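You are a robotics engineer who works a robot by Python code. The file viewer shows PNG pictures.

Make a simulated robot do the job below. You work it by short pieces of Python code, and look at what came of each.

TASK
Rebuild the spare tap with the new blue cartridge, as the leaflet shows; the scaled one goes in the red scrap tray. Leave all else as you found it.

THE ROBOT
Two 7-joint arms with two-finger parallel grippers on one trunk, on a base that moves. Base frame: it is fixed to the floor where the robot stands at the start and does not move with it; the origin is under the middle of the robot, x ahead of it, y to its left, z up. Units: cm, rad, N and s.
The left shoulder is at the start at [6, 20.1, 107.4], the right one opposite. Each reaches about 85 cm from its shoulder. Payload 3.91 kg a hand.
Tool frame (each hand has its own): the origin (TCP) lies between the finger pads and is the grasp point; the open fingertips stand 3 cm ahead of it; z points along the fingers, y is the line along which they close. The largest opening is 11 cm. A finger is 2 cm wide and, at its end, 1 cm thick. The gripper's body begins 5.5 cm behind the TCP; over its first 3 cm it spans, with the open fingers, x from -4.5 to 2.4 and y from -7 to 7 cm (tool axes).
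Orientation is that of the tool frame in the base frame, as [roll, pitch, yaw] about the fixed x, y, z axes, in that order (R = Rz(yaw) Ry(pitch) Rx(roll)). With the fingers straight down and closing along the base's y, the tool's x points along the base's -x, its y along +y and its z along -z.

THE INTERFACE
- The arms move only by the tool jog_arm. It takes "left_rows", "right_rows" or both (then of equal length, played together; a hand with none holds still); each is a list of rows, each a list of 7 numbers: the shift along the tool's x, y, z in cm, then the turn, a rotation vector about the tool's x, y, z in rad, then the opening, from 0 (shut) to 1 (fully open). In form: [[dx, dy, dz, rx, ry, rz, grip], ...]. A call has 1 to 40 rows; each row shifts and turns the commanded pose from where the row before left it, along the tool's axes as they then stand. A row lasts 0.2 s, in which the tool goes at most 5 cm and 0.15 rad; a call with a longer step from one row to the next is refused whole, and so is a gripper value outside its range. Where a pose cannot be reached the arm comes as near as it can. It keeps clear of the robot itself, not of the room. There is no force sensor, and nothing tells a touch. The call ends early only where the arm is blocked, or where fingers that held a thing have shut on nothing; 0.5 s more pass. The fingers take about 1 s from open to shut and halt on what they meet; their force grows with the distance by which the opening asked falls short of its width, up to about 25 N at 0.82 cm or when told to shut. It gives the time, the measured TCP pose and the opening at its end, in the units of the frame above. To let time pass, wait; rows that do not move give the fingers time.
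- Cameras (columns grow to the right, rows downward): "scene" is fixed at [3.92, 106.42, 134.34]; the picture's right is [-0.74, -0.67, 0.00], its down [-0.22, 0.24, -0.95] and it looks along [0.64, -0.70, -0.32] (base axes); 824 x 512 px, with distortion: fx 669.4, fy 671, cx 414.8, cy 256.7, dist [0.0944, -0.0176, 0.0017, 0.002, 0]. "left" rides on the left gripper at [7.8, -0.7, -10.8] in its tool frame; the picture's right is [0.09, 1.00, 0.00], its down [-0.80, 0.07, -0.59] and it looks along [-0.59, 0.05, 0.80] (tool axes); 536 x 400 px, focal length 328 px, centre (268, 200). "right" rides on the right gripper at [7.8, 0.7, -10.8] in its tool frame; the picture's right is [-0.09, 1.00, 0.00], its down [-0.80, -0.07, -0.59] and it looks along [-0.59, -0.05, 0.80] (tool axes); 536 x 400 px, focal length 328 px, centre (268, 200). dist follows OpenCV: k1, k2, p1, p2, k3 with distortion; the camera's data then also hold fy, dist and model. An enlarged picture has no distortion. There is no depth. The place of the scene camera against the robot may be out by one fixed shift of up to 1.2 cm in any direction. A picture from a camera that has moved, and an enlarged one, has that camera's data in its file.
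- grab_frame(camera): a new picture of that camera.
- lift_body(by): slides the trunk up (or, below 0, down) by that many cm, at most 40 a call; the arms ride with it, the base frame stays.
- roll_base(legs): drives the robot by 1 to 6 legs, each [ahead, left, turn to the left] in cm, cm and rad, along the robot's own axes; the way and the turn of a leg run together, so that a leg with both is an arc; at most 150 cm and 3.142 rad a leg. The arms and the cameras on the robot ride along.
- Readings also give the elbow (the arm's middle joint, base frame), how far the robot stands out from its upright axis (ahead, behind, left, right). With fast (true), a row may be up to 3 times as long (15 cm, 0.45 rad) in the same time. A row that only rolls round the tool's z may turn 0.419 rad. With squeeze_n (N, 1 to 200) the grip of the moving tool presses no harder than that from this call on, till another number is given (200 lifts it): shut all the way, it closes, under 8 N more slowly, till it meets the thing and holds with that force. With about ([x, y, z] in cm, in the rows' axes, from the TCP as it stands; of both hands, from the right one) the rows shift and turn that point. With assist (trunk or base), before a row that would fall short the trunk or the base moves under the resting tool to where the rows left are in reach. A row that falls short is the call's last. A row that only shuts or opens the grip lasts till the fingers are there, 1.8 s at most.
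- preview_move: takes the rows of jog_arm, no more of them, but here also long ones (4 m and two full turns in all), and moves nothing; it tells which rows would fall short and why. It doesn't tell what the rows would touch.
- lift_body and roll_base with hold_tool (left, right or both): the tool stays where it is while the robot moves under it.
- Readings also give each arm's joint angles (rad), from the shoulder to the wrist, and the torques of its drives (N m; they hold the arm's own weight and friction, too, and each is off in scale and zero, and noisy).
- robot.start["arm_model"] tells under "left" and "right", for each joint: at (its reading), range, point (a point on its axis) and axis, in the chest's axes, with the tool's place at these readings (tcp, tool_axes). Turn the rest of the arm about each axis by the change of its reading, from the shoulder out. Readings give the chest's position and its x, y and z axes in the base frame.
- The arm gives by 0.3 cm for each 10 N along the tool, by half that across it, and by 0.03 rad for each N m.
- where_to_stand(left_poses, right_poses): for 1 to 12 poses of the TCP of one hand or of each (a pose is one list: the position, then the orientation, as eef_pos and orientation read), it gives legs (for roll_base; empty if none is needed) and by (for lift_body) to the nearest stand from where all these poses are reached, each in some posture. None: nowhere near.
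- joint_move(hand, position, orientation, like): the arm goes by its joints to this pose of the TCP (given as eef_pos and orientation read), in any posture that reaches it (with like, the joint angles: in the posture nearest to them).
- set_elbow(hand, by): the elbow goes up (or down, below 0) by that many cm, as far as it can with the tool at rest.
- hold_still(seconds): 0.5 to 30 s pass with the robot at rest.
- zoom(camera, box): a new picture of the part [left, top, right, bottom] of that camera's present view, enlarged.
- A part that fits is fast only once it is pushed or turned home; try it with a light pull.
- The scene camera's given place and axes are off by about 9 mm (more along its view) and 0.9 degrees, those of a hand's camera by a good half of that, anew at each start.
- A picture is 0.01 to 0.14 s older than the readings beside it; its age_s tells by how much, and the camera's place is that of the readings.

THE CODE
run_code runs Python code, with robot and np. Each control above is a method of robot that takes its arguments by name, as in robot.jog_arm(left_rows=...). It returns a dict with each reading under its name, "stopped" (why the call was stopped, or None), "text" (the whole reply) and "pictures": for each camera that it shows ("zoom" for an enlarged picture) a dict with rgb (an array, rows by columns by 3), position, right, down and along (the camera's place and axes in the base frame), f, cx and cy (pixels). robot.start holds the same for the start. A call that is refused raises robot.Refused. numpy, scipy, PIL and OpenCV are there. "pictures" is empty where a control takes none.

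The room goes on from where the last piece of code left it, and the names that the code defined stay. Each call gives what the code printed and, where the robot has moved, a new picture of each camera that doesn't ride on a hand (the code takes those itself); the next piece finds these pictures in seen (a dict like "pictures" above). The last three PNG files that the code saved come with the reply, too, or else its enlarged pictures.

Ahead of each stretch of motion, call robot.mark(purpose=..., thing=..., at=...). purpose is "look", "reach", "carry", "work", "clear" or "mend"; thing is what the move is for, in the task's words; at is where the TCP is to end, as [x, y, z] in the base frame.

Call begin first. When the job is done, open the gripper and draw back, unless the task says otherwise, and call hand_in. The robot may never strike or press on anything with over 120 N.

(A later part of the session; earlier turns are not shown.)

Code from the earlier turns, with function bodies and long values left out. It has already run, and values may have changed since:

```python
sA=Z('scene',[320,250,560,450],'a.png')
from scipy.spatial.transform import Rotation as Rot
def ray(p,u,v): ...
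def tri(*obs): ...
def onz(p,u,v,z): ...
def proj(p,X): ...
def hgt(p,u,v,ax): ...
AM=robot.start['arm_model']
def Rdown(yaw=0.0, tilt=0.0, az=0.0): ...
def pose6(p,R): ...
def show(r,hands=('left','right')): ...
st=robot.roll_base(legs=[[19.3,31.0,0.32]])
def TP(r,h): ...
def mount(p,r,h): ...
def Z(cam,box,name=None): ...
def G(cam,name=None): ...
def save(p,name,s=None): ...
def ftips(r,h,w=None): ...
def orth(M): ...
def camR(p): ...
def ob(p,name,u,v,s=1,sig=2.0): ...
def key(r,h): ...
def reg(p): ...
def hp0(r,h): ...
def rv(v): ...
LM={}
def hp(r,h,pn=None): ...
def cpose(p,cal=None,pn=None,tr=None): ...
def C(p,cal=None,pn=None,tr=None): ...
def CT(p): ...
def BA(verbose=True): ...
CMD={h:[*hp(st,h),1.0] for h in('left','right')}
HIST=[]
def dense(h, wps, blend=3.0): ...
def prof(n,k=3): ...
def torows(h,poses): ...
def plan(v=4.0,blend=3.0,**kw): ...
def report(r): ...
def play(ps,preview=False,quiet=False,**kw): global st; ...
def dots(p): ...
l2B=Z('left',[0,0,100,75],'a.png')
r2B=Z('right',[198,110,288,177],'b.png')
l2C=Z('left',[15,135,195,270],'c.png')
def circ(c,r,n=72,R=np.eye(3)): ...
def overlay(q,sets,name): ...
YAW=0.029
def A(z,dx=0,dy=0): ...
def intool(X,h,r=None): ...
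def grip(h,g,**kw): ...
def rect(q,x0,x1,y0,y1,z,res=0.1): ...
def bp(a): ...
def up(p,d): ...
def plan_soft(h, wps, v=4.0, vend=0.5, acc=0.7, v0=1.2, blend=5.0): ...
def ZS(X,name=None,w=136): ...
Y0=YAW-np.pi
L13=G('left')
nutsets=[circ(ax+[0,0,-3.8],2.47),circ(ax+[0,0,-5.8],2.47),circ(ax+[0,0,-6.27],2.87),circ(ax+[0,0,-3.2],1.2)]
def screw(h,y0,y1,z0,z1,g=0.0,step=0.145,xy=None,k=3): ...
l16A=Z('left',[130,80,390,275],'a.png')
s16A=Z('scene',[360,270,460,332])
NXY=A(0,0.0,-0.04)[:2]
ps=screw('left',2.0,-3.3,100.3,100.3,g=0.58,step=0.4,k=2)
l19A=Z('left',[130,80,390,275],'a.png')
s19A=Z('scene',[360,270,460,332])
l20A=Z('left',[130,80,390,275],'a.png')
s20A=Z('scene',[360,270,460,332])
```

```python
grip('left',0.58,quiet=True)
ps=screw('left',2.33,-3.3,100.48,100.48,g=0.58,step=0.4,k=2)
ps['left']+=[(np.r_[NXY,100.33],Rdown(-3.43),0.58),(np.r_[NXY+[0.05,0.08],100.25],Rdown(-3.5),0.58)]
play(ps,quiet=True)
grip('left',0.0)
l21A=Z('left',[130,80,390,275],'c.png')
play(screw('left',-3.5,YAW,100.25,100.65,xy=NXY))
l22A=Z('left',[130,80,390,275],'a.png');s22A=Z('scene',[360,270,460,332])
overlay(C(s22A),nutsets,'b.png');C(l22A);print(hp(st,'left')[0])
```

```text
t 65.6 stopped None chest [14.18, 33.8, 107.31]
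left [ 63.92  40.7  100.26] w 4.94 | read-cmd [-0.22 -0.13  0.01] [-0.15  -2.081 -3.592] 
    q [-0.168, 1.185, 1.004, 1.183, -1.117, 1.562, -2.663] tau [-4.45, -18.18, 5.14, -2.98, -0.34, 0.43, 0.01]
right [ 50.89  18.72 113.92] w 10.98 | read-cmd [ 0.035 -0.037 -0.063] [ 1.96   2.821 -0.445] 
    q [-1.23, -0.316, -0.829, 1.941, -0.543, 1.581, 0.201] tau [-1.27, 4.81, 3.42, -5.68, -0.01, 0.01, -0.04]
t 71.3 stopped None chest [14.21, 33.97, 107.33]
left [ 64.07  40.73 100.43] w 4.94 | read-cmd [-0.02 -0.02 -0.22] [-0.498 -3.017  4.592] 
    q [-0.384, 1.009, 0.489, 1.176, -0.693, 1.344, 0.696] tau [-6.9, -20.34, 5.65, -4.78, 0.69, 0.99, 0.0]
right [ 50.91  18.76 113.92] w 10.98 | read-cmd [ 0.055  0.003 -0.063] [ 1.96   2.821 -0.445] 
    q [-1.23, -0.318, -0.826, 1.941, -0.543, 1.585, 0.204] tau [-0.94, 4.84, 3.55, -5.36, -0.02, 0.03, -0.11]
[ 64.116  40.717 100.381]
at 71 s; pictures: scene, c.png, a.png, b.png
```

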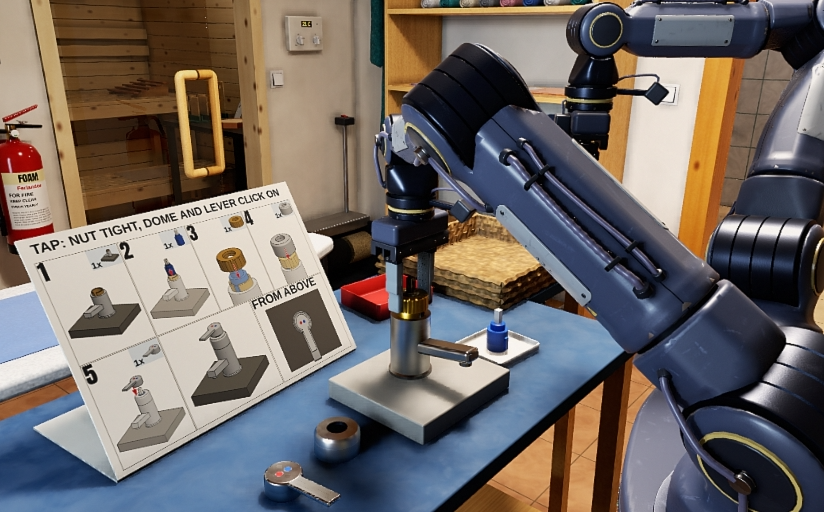

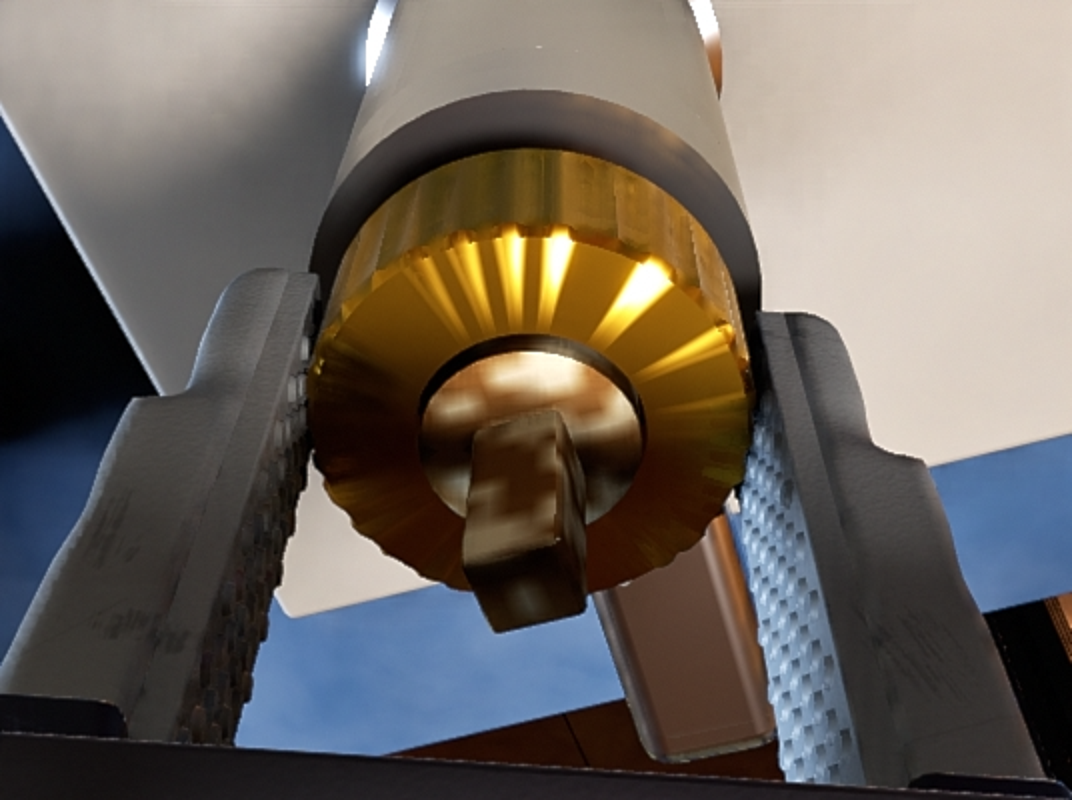

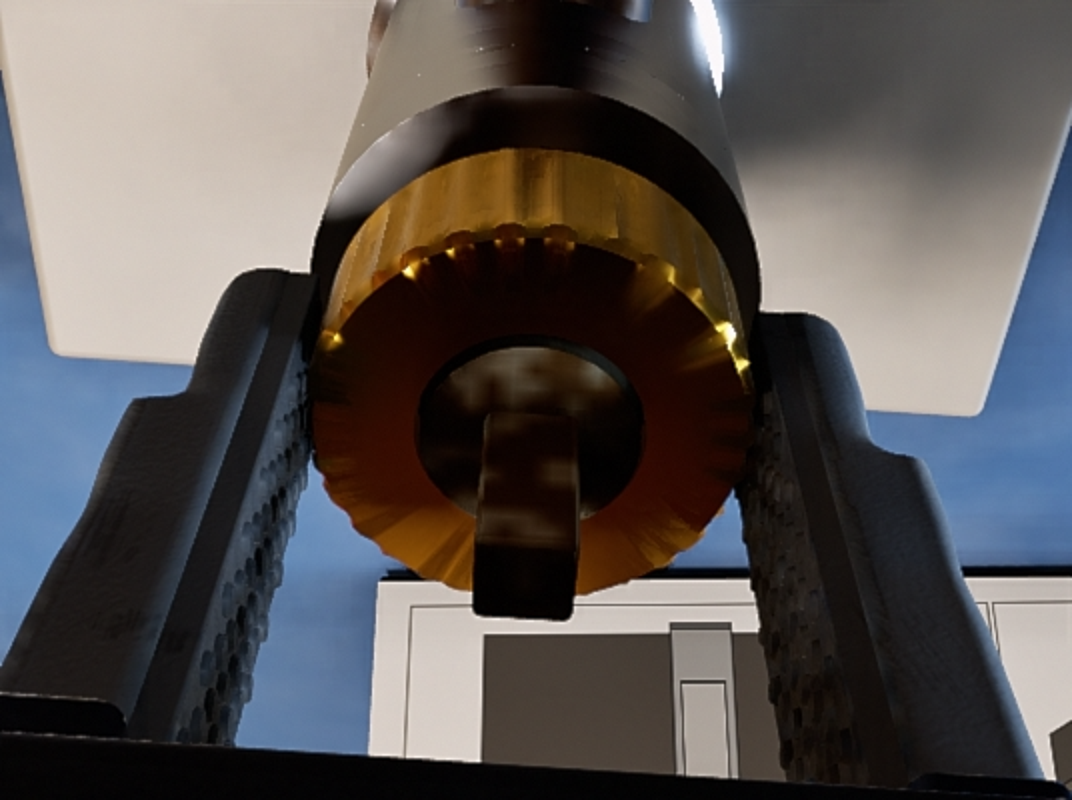

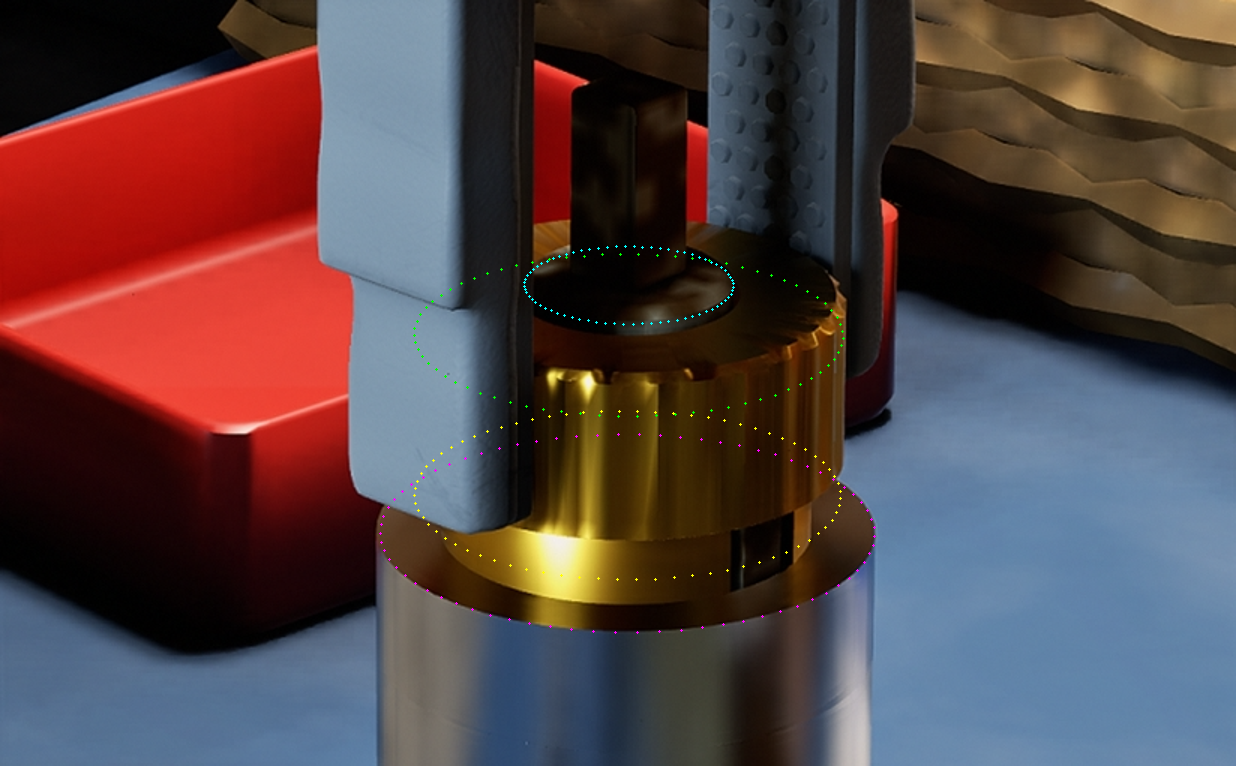

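```python
def fk(h,q):
    m=AM[h];R=np.eye(3);t=np.zeros(3);axes=[];pts=[]
    for i in range(7):
        a=np.array(m['axis'][i],float);a/=np.linalg.norm(a);p=np.array(m['point'][i],float)
        axes.append(R@a);pts.append(R@p+t);Q=rv(a*(q[i]-m['at'][i]));t=R@(p-Q@p)+t;R=R@Q
    return R@np.array(m['tcp'])+t,R@np.array(m['tool_axes']).T,np.array(axes),np.array(pts)
def jac(r,h):
    tc,_,a,p=fk(h,r[h+'_joint angles']);Rc=np.array(r['chest axes']).T
    return Rc@np.cross(a,(tc-p)/100).T,Rc@a.T
def gravreg(r,h):
    tc,Rt,a,p=fk(h,r[h+'_joint angles']);g=np.array([0,0,9.81]);cols=[]
    for X,n in ((p[3],3),(p[5],5),(tc,7)):
        cols.append([np.dot(np.cross(a[i],(X-p[i])/100),g) if i<n else 0 for i in range(7)])
    return np.array(cols).T
def force(r,h):
    res=np.array(r[h+'_joint torques'])-gravreg(r,h)@GM[h];w=1/np.array([.5,.6,.4,.4,.08,.1,.1])
    return np.linalg.lstsq(jac(r,h)[0].T*w[:,None],res*w,rcond=None)[0]
GM={}
free={'left':[robot.start]+[r for r,c in HIST if r['left_grip_width']>5.65],'right':[robot.start]+[r for r,c in HIST[:3]]}
for h in free: GM[h]=np.linalg.lstsq(np.vstack([gravreg(r,h) for r in free[h]]),np.concatenate([r[h+'_joint torques'] for r in free[h]]),rcond=1e-2)[0]
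print(GM)
play(screw('left',YAW,2.33,100.65,100.85,xy=NXY))
for r,c in HIST: print(r['time_s'],r['left_grip_width'],force(r,'left'))
l23A=Z('left',[130,80,390,275],'a.png');s23A=Z('scene',[360,270,460,332])
overlay(C(s23A),nutsets,'b.png');C(l23A);print(hp(st,'left')[0])
```

```text
{'left': array([2.805, 1.071, 1.076]), 'right': array([2.603, 1.076, 1.066])}
t 75.2 stopped None chest [14.27, 33.99, 107.42]
left [ 63.99  40.79 100.46] w 4.94 | read-cmd [-0.1   0.04 -0.39] [3.249 5.29  2.597] 
    q [-0.623, 0.96, 0.028, 1.173, -0.323, 1.246, 2.798] tau [-7.73, -22.58, 3.64, -9.31, 0.37, 0.02, 0.04]
right [ 50.92  18.76 113.92] w 10.98 | read-cmd [ 0.065  0.003 -0.063] [ 1.96   2.821 -0.445] 
    q [-1.23, -0.318, -0.829, 1.943, -0.545, 1.58, 0.201] tau [-0.94, 4.36, 3.54, -5.6, -0.07, 0.07, -0.05]
6.8 7.7 [-0.545  0.358  0.787]
8.1 5.7 [-0.19   0.101  0.298]
9.1 4.33 [-2.951  0.939 -0.056]
11.0 4.33 [-0.526  0.037  1.101]
14.0 4.33 [-0.145  0.448 -6.791]
15.7 5.71 [-0.442 -0.208  0.398]
20.0 7.22 [ 0.255  0.001 -0.498]
21.3 5.56 [0.397 2.363 0.592]
23.8 5.56 [-0.612  0.253  0.498]
26.8 5.56 [-0.624  0.051  1.924]
27.6 7.14 [-0.104  0.352 -0.095]
33.7 6.33 [ 0.611  0.093 -0.33 ]
34.8 4.84 [ 0.069 -2.497  0.124]
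36.8 4.84 [-0.236 -2.484 -0.277]
43.5 4.84 [-4.019  0.734  2.497]
44.2 6.36 [-0.524  0.393 -0.174]
48.0 6.36 [-0.138  0.071  1.038]
49.7 4.99 [-1.736 -1.683 -2.17 ]
55.5 4.99 [-4.996  0.982  7.338]
59.5 4.99 [-3.272 -2.29   7.769]
60.5 6.38 [-0.252  0.389 -0.263]
64.5 6.38 [0.643 0.269 0.351]
65.6 4.94 [-0.283  2.736  0.591]
71.3 4.94 [-6.048  0.351  7.66 ]
75.2 4.94 [-0.788 -1.751 12.487]
[ 63.959  40.787 100.427]
at 75 s; pictures: scene, a.png, b.png
```

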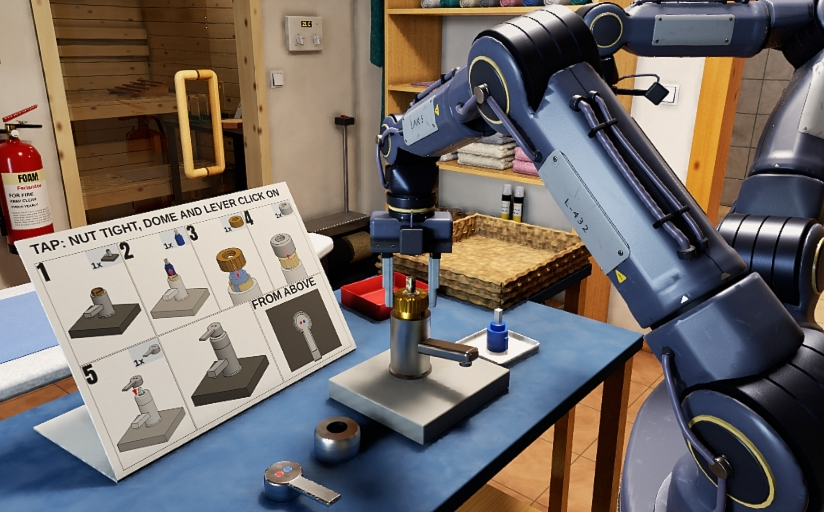

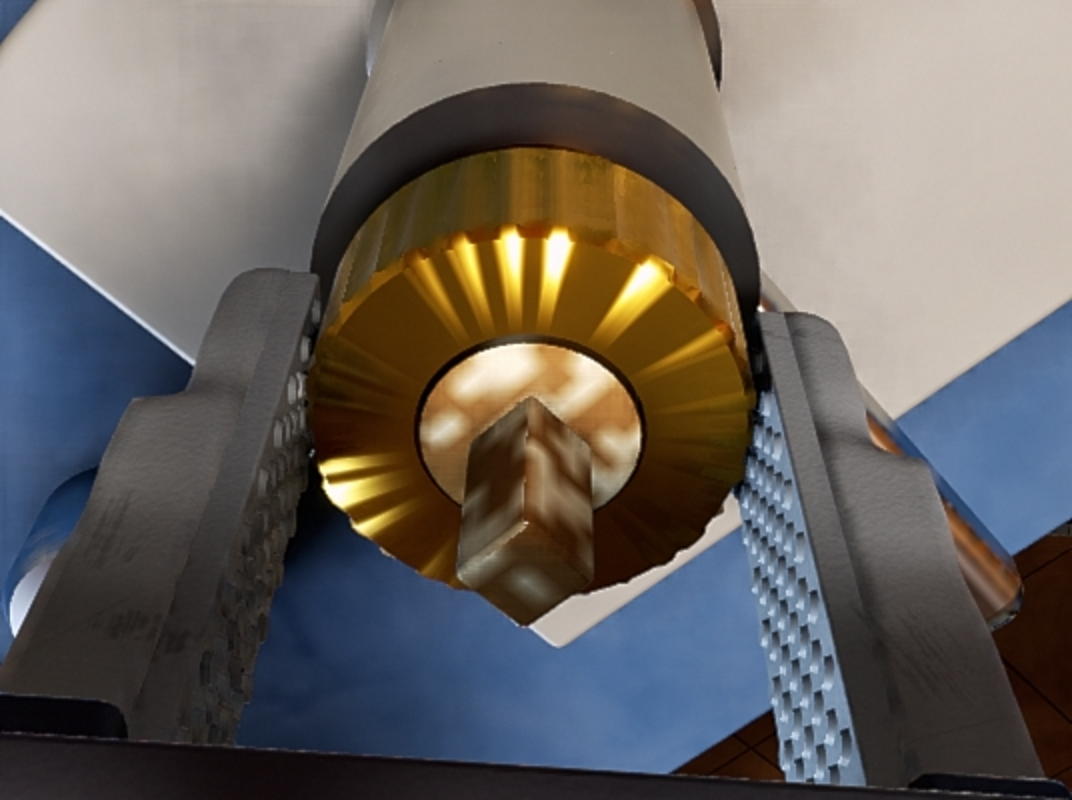

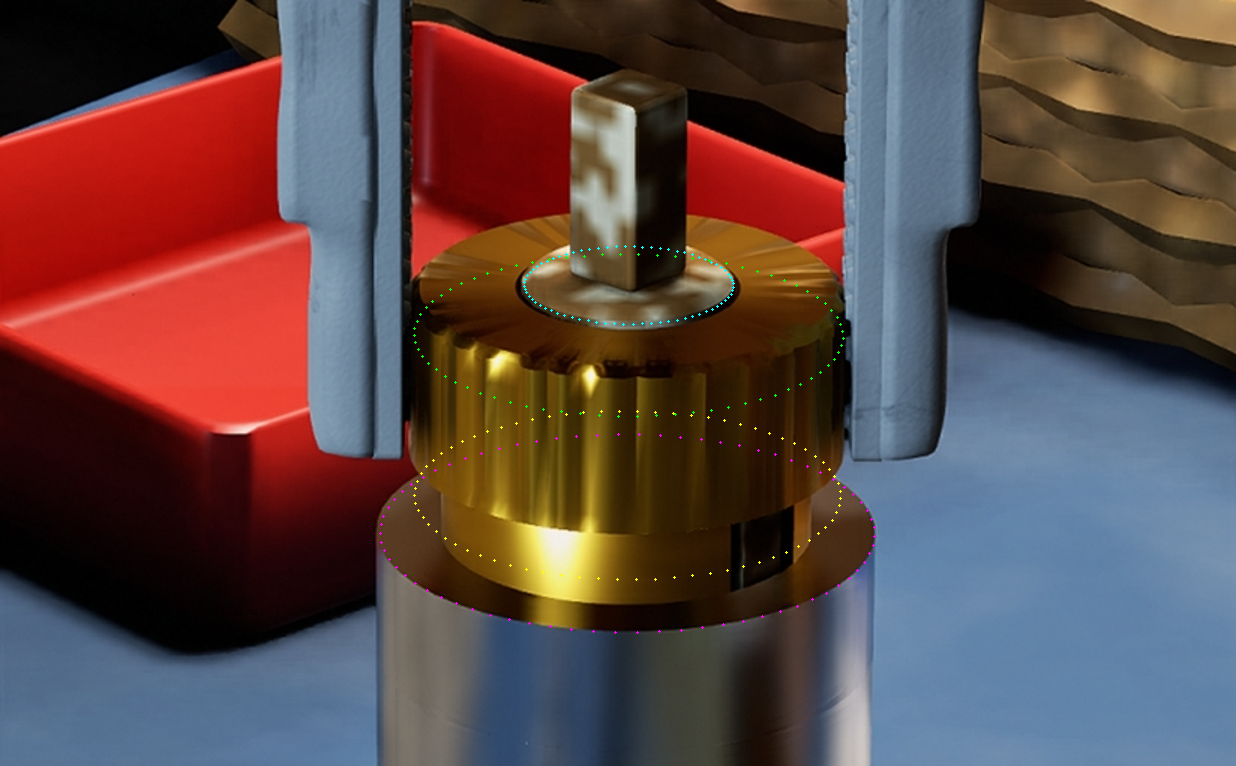

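```python
def report(r):
    print('t',r['time_s'],'stopped',r['stopped'],'chest',r['chest position'])
    for h in ACT:
        t,R=TP(r,h)
        print(h,t,'w',r[h+'_grip_width'],'| read-cmd',t-CMD[h][0],Rot.from_matrix(R@CMD[h][1].T).as_rotvec()*1000,'F',force(r,h).round(1),'\n    q',r[h+'_joint angles'],'tau',r[h+'_joint torques'])
ACT=['left']
grip('left',0.58,quiet=True)
ps=screw('left',2.33,-3.3,100.85,100.85,g=0.58,step=0.4,k=2)
ps['left']+=[(np.r_[NXY,100.55],Rdown(-3.43),0.58),(np.r_[NXY+[0.05,0.04],100.4],Rdown(-3.5),0.58)]
play(ps,quiet=True)
grip('left',0.0)
l24A=Z('left',[130,80,390,275],'c.png')
play(screw('left',-3.5,YAW,100.4,100.8,xy=NXY+[0.04,0]))
l25A=Z('left',[130,80,390,275],'a.png');s25A=Z('scene',[360,270,460,332])
overlay(C(s25A),nutsets,'b.png');C(l25A);print(hp(st,'left')[0])
```

```text
t 81.4 stopped None chest [14.12, 34.06, 107.49]
left [ 64.07  40.9  100.46] w 4.98 | read-cmd [-0.07  0.11  0.06] [1.842 0.378 0.407] F [-0.2 -1.6  0.6] 
    q [-0.175, 1.19, 1.002, 1.168, -1.117, 1.571, -2.663] tau [-6.12, -17.56, 6.49, -2.17, 0.24, -0.24, 0.02]
t 87.2 stopped None chest [14.24, 33.89, 107.33]
left [ 64.04  40.7  100.97] w 4.98 | read-cmd [-0.09 -0.05  0.17] [ 4.449  5.128 -1.419] F [ 0.2  0.2 -0.4] 
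    q [-0.389, 1.007, 0.487, 1.161, -0.686, 1.368, 0.686] tau [-5.46, -17.1, 3.57, -4.75, -0.06, -0.01, 0.06]
[ 64.026  40.741 100.954]
at 87 s; pictures: scene, c.png, a.png, b.png
```

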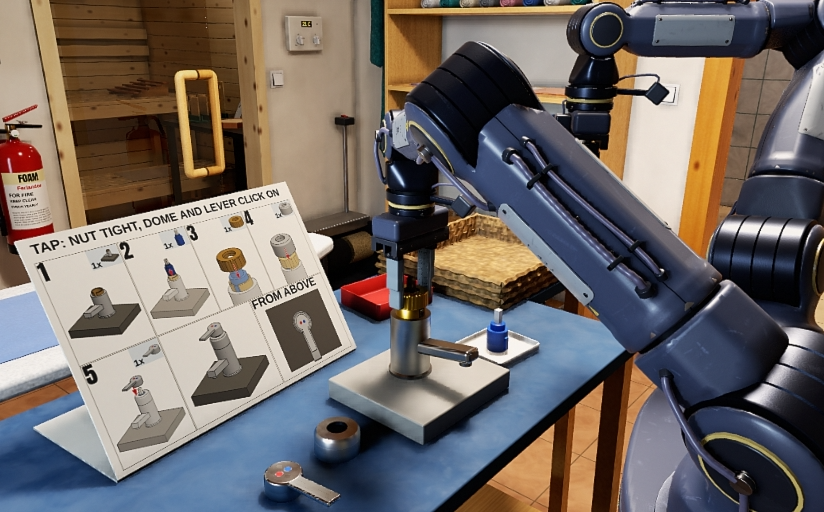

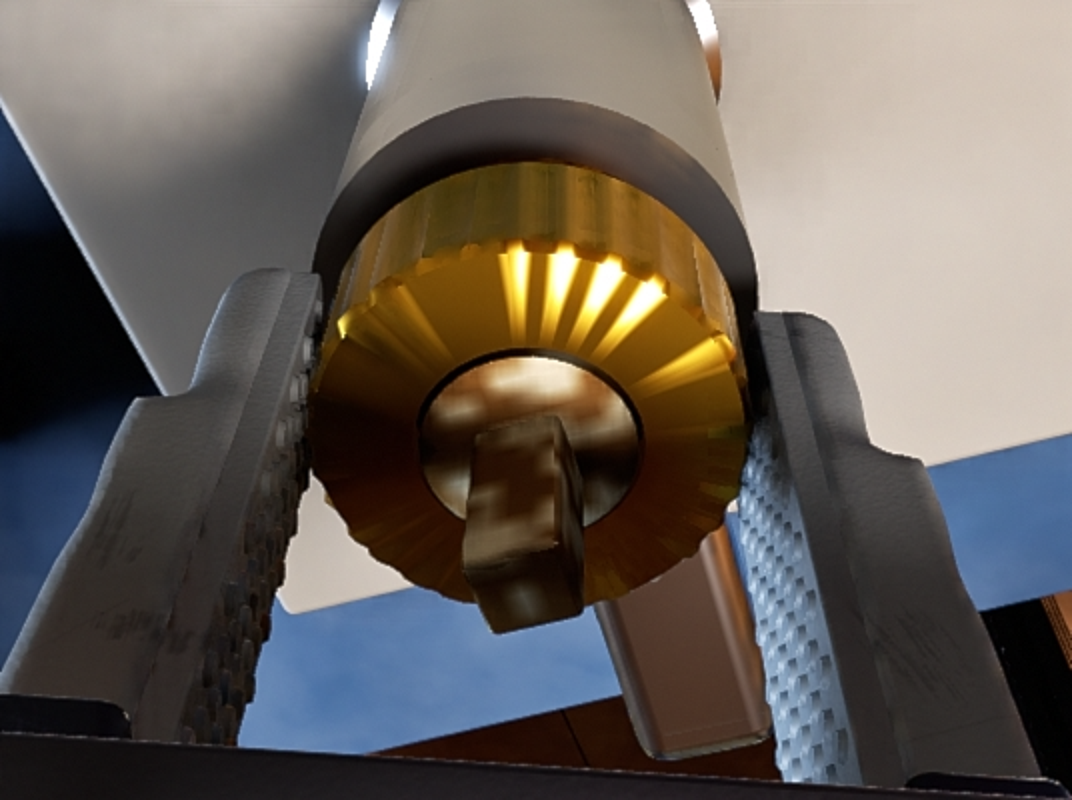

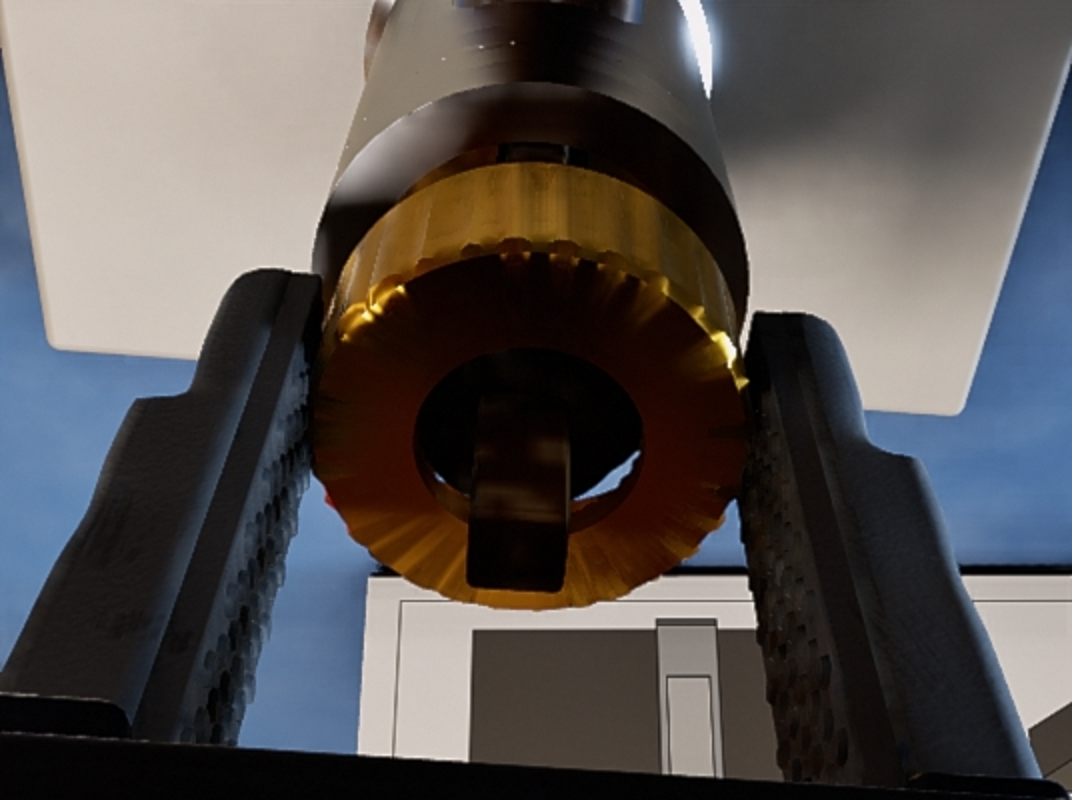

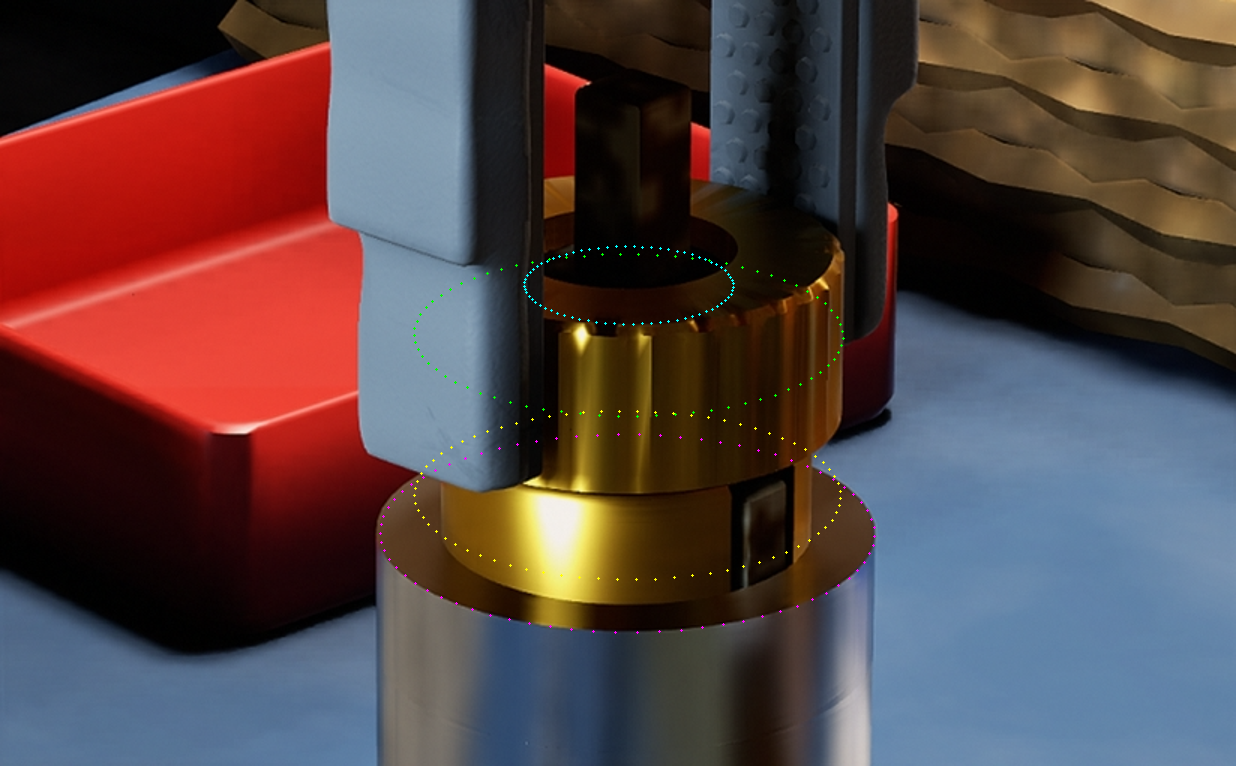

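```python
NUTFREE=list(CMD['left']);st_nutfree=st
def both(a,b,delay=0):
    (ha,pa),=a.items();(hb,pb),=b.items();pb=[tuple(CMD[hb])]*delay+pb;n=max(len(pa),len(pb))
    return {ha:pa+[pa[-1]]*(n-len(pa)),hb:pb+[pb[-1]]*(n-len(pb))}
robot.mark(purpose='carry',thing='nut',at=[56,66,110])
c=CMD['left'][0]
f,L=dense('left',[(up(c,8),Rdown(YAW),0),([56,66,110],Rdown(1.0),0)],2.5)
sp=[0.5,0.9,1.4,2,2.8]+[4.2]*6+[3.5,2.5,1.2];pl={'left':[f(u) for u in np.cumsum(sp)/np.sum(sp)*L]};print(L,np.sum(sp))
pr=plan_soft('right',[([61.5,36,112],Rdown(0.15),0.4),(A(109),Rdown(YAW),0.3)],v=3.8,vend=0.8,acc=1.0)
ps=both(pl,pr,6);play(ps,preview=True)
ACT=['left','right']
play(ps)
R26=G('right','c.png');r26A=Z('right',[170,20,390,185],'a.png');s26A=Z('scene',[350,235,496,326],'b.png')
print(proj(C(s26A),ftips(st,'right')),proj(C(r26A),ftips(st,'right'))*2)
```

```text
40.04299999999999 40.0
every row is in reach
t 91.5 stopped None chest [14.06, 34.08, 107.37]
left [ 55.9   65.83 110.14] w 4.98 | read-cmd [-0.1  -0.17  0.14] [6.386 2.55  1.604] F [-0.1  0.2  0.7] 
    q [-0.016, 0.48, 0.339, 1.412, -0.499, 1.415, 1.127] tau [-4.64, -13.08, 3.3, -5.7, -0.08, 0.01, 0.06]
right [ 64.12  40.81 109.01] w 3.45 | read-cmd [0.03 0.02 0.01] [ 0.656 -1.98   5.593] F [-0.  -0.4 -0. ] 
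    q [-0.93, 0.723, -0.906, 1.382, 0.208, 1.319, 0.377] tau [-4.04, -10.95, -1.19, -6.07, -0.07, 0.01, -0.08]
[[416.9    62.741]
 [355.777  46.412]
 [325.676  95.208]
 [264.114  78.009]] [[276.301 652.636]
 [310.806 823.783]
 [635.473 617.183]
 [644.47  792.814]]
at 91 s; pictures: scene, c.png, a.png, b.png
```

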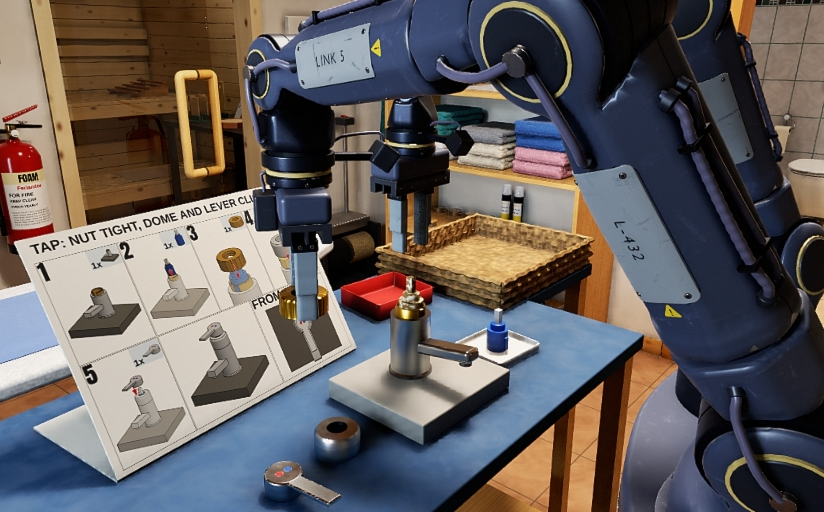

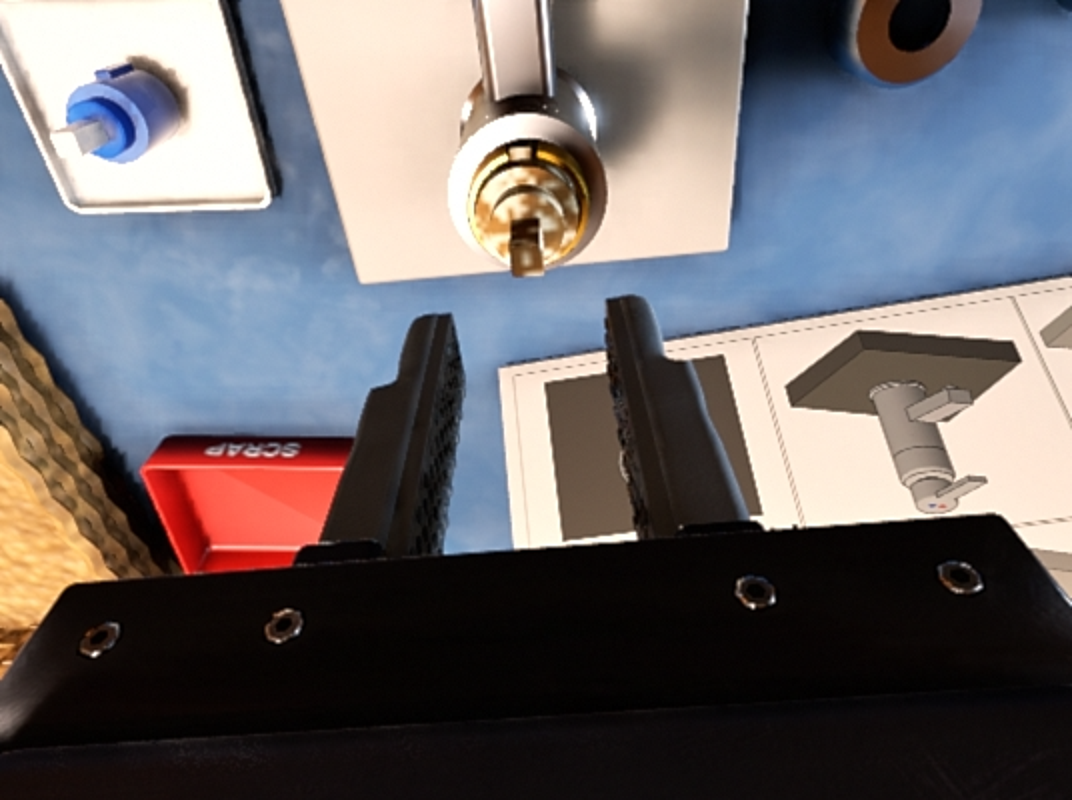

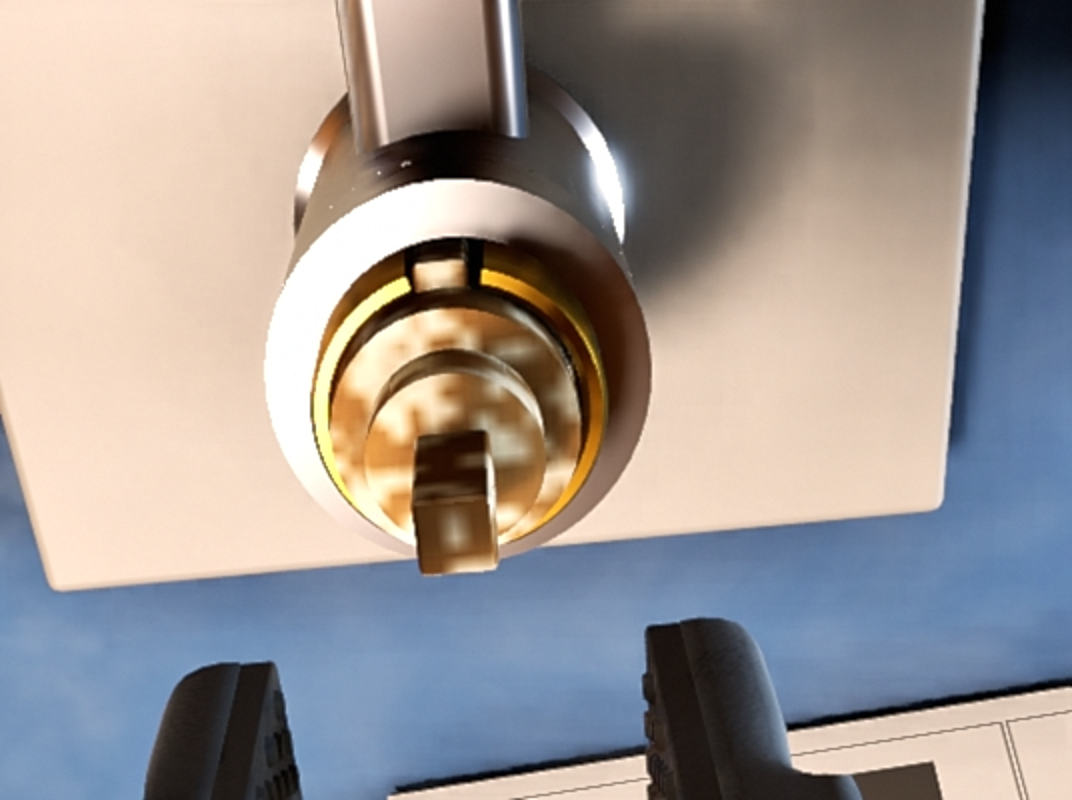

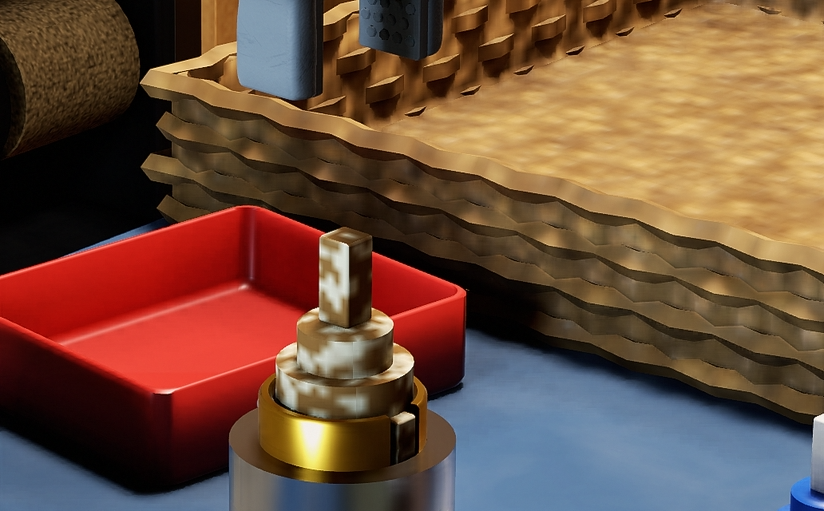

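```python
r26B=Z('right',[10,20,110,95],'a.png');r26C=Z('right',[215,55,315,145],'b.png');r26D=Z('right',[60,200,190,297],'c.png')
s26B=Z('scene',[360,270,460,332])
```

```text
at 91 s; pictures: a.png, b.png, c.png
```

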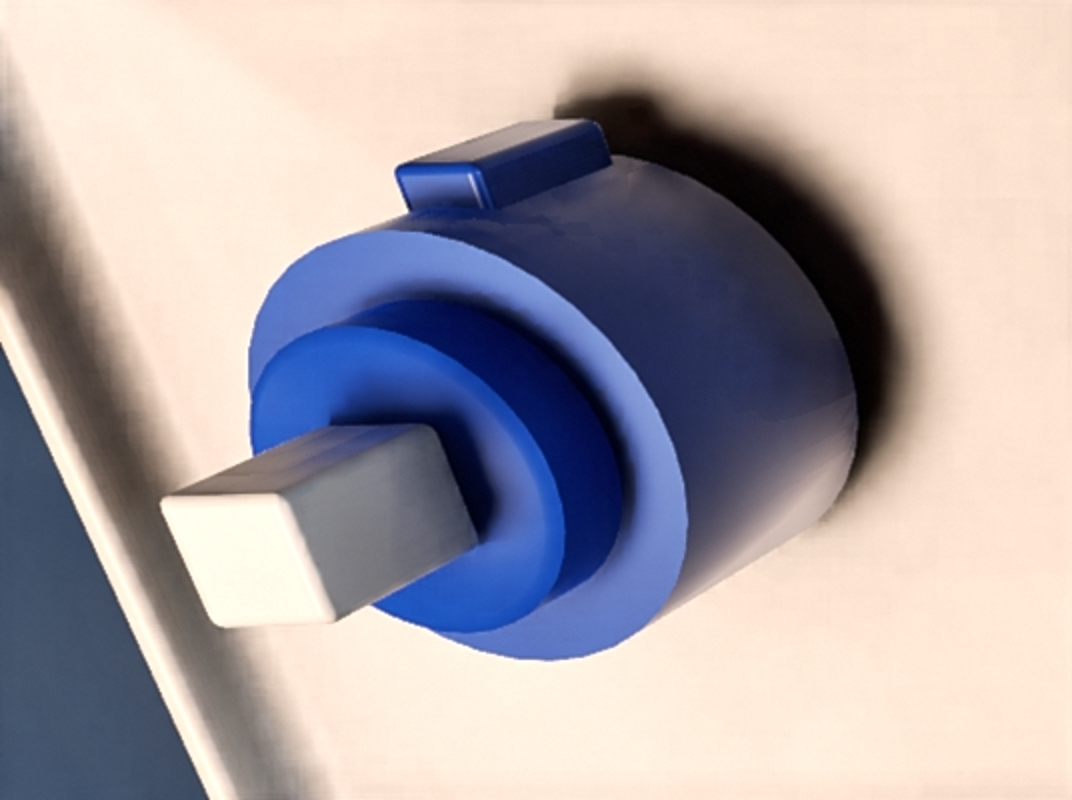

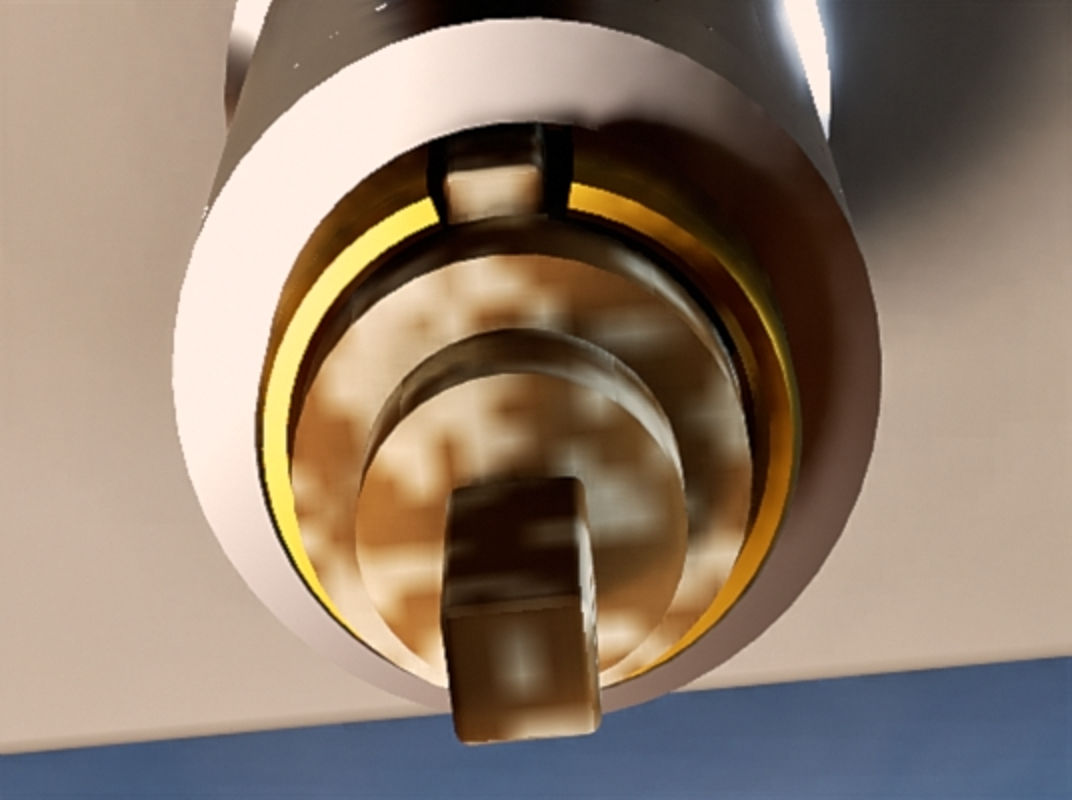

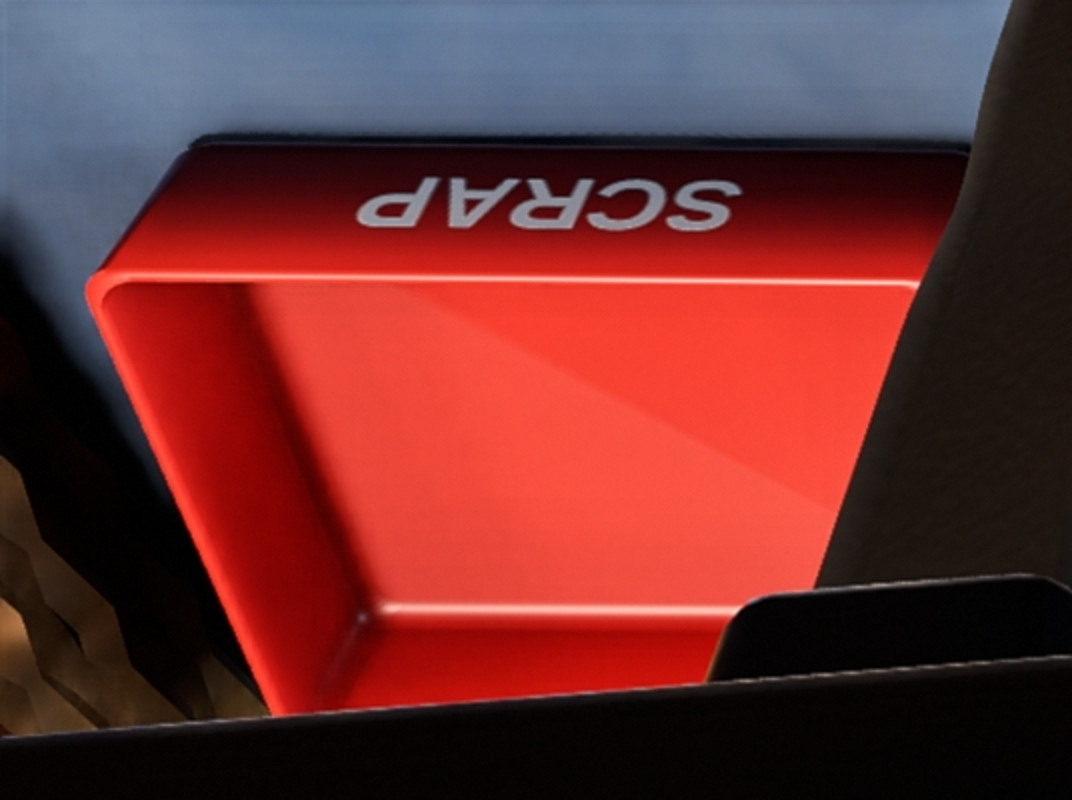

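```python
ob(r26B,'stem',249,560,2,3);ob(r26B,'rib',445,187,2,5);ob(r26A,'pBR',54,592,2,3);ob(r26A,'pBL',943,510,2,3)
ob(r26C,'old',521,672,2,3);ob(s26A,'old',346,235,1,1.5)
ob(s26A,('right',1,-1.72,3),415,61);ob(s26A,('right',-1,-1.72,3),359,45);ob(s26A,('right',1,1.72,3),323,93)
ob(r26A,('right',1,-1.72,3),274,661,2,4);ob(r26A,('right',1,1.72,3),645,626,2,4)
ob(L13,'stem',1050,352,2,2);ob(L13,'pBR',854,7,2,2)
ob(r26D,'rFR',92,280,2,6);ob(s26A,'rFR',464,288,1,3);ob(l2C,'rFR',72,376,2,6)
BA()
ax=(LM['red']+LM['blue'])/2;print('axis',ax,'hand',hp(st,'right')[0],intool(LM['old'],'right'),Rot.from_matrix(hp(st,'right')[1]@CMD['right'][1].T).as_rotvec()*1000)
zr=LM['rFR'][2]
for n,(u,v) in dict(red_l=(158,96),red_n=(256,142),red_f=(299,54),red_r=(393,94)).items(): print(n,onz(C(sA),u,v,zr))
def sq_yaw(q,pts,z):
    P=np.array([onz(q,u/2,v/2,z) for u,v in pts]);a=[]
    for i in range(4):
        d=P[(i+1)%4]-P[i];a.append((np.arctan2(d[1],d[0])+np.pi/4)%(np.pi/2)-np.pi/4)
    return P.mean(0),np.array(a),np.mean(a),np.linalg.norm(P[1]-P[0])
zs=LM['stem'][2]
print(sq_yaw(C(r26B),[(160,497),(281,492),(337,622),(218,628)],zs))
print(sq_yaw(C(r2B),[(485,624),(570,670),(523,741),(440,696)],zs))
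print(sq_yaw(C(l2B),[(123,120),(267,141),(300,292),(161,268)],zs))
print('old',sq_yaw(C(r26C),[(442,607),(588,596),(600,735),(457,746)],LM['old'][2]))
d=LM['stem']-LM['rib'];print('rib yaw',np.arctan2(d[1],d[0]))
```

```text
cost 46.94875014351105 126
scene [ 0.042 -0.522  0.371] [-5.991  1.378  4.495]
left [0.529 0.311 0.01 ] [-1.682  1.532 -6.837]
right [0.282 0.064 0.355] [-10.574   5.859  13.961]
blue [ 64.056  40.177 102.432] [0.041 0.039 0.046]
old [ 64.06   40.682 101.639] [0.048 0.045 0.062]
pBL [70.727 50.824 87.026] [0.062 0.059 0.089]
pBR [71.27  31.06  87.021] [0.057 0.061 0.092]
pFL [52.929 50.323 87.021] [0.069 0.067 0.088]
pFR [53.479 30.55  87.015] [0.062 0.067 0.089]
rFR [82.812 14.283 87.725] [0.26  0.269 0.257]
red [ 64.032  41.356 102.429] [0.041 0.038 0.046]
rib [60.307 21.729 86.836] [0.061 0.068 0.091]
stem [62.183 21.655 91.205] [0.05  0.059 0.071]
tc [47.407 -1.637 83.616] [0.187 0.207 0.258]
big right 0.0 pFR [2.006 1.594]
axis [ 64.044  40.766 102.43 ] hand [ 64.13   40.834 109.058] [ 0.091 -0.145  7.42 ] [-0.592 -2.192  4.449]
red_l [95.286 26.643 87.725]
red_n [83.7   27.846 87.725]
red_f [94.005 12.85  87.725]
red_r [82.788 14.345 87.725]
(array([62.186, 21.656, 91.205]), array([-0.032, -0.034, -0.023, -0.043]), np.float64(-0.03302526852631993), np.float64(0.9410592458425102))
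(array([62.189, 21.647, 91.205]), array([-0.076, -0.055, -0.085, -0.044]), np.float64(-0.06503701764387923), np.float64(0.9589134766997383))
(array([62.178, 21.679, 91.205]), array([-0.007, -0.058, -0.037, -0.038]), np.float64(-0.03490850607505991), np.float64(0.9768993499075831))
old (array([ 64.059,  40.686, 101.639]), array([0.007, 0.018, 0.01 , 0.009]), np.float64(0.010957385530341396), np.float64(0.953156653734056))
rib yaw -0.03942099687742727
at 91 s; pictures: none, as the robot has not moved
```

```python
ACT=['right']
RG=np.array([64.03,40.71,102.5]);RY=0.024
robot.mark(purpose='reach',thing='scaled cartridge',at=list(RG))
play(plan_soft('right',[(up(RG,3),Rdown(RY),0.25),(RG,Rdown(RY),0.22)],v=2,vend=0.4))
r27A=Z('right',[185,100,345,220]);s27A=Z('scene',[360,270,460,332]);C(r27A);print(intool(LM['old'],'right'))
assert np.abs(intool(LM['old'],'right')[:2]).max()<0.3
grip('right',0.0);st_old=st
r28A=Z('right',[185,100,345,220],'a.png');s28A=Z('scene',[360,270,460,332],'b.png');r28B=Z('right',[140,40,400,235],'c.png')
```

```text
t 93.0 stopped None chest [14.06, 34.09, 107.37]
right [ 64.15  40.77 102.45] w 2.55 | read-cmd [ 0.12  0.06 -0.05] [-2.592 -0.064  1.593] F [ 0.4 -0.3  0.3] 
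    q [-0.892, 0.794, -0.881, 1.501, 0.26, 1.145, 0.344] tau [-4.16, -11.79, -1.47, -5.87, -0.09, -0.06, -0.11]
[ 0.075 -0.095  0.887]
t 94.2 stopped None chest [14.06, 34.09, 107.37]
right [ 64.15  40.78 102.49] w 0.89 | read-cmd [ 0.12  0.07 -0.01] [ 2.708 -4.938 -1.401] F [ 0.  -0.3  0.3] 
    q [-0.894, 0.791, -0.881, 1.506, 0.26, 1.136, 0.344] tau [-4.21, -11.51, -1.44, -5.89, -0.06, 0.0, -0.09]
at 94 s; pictures: scene, a.png, b.png, c.png
```

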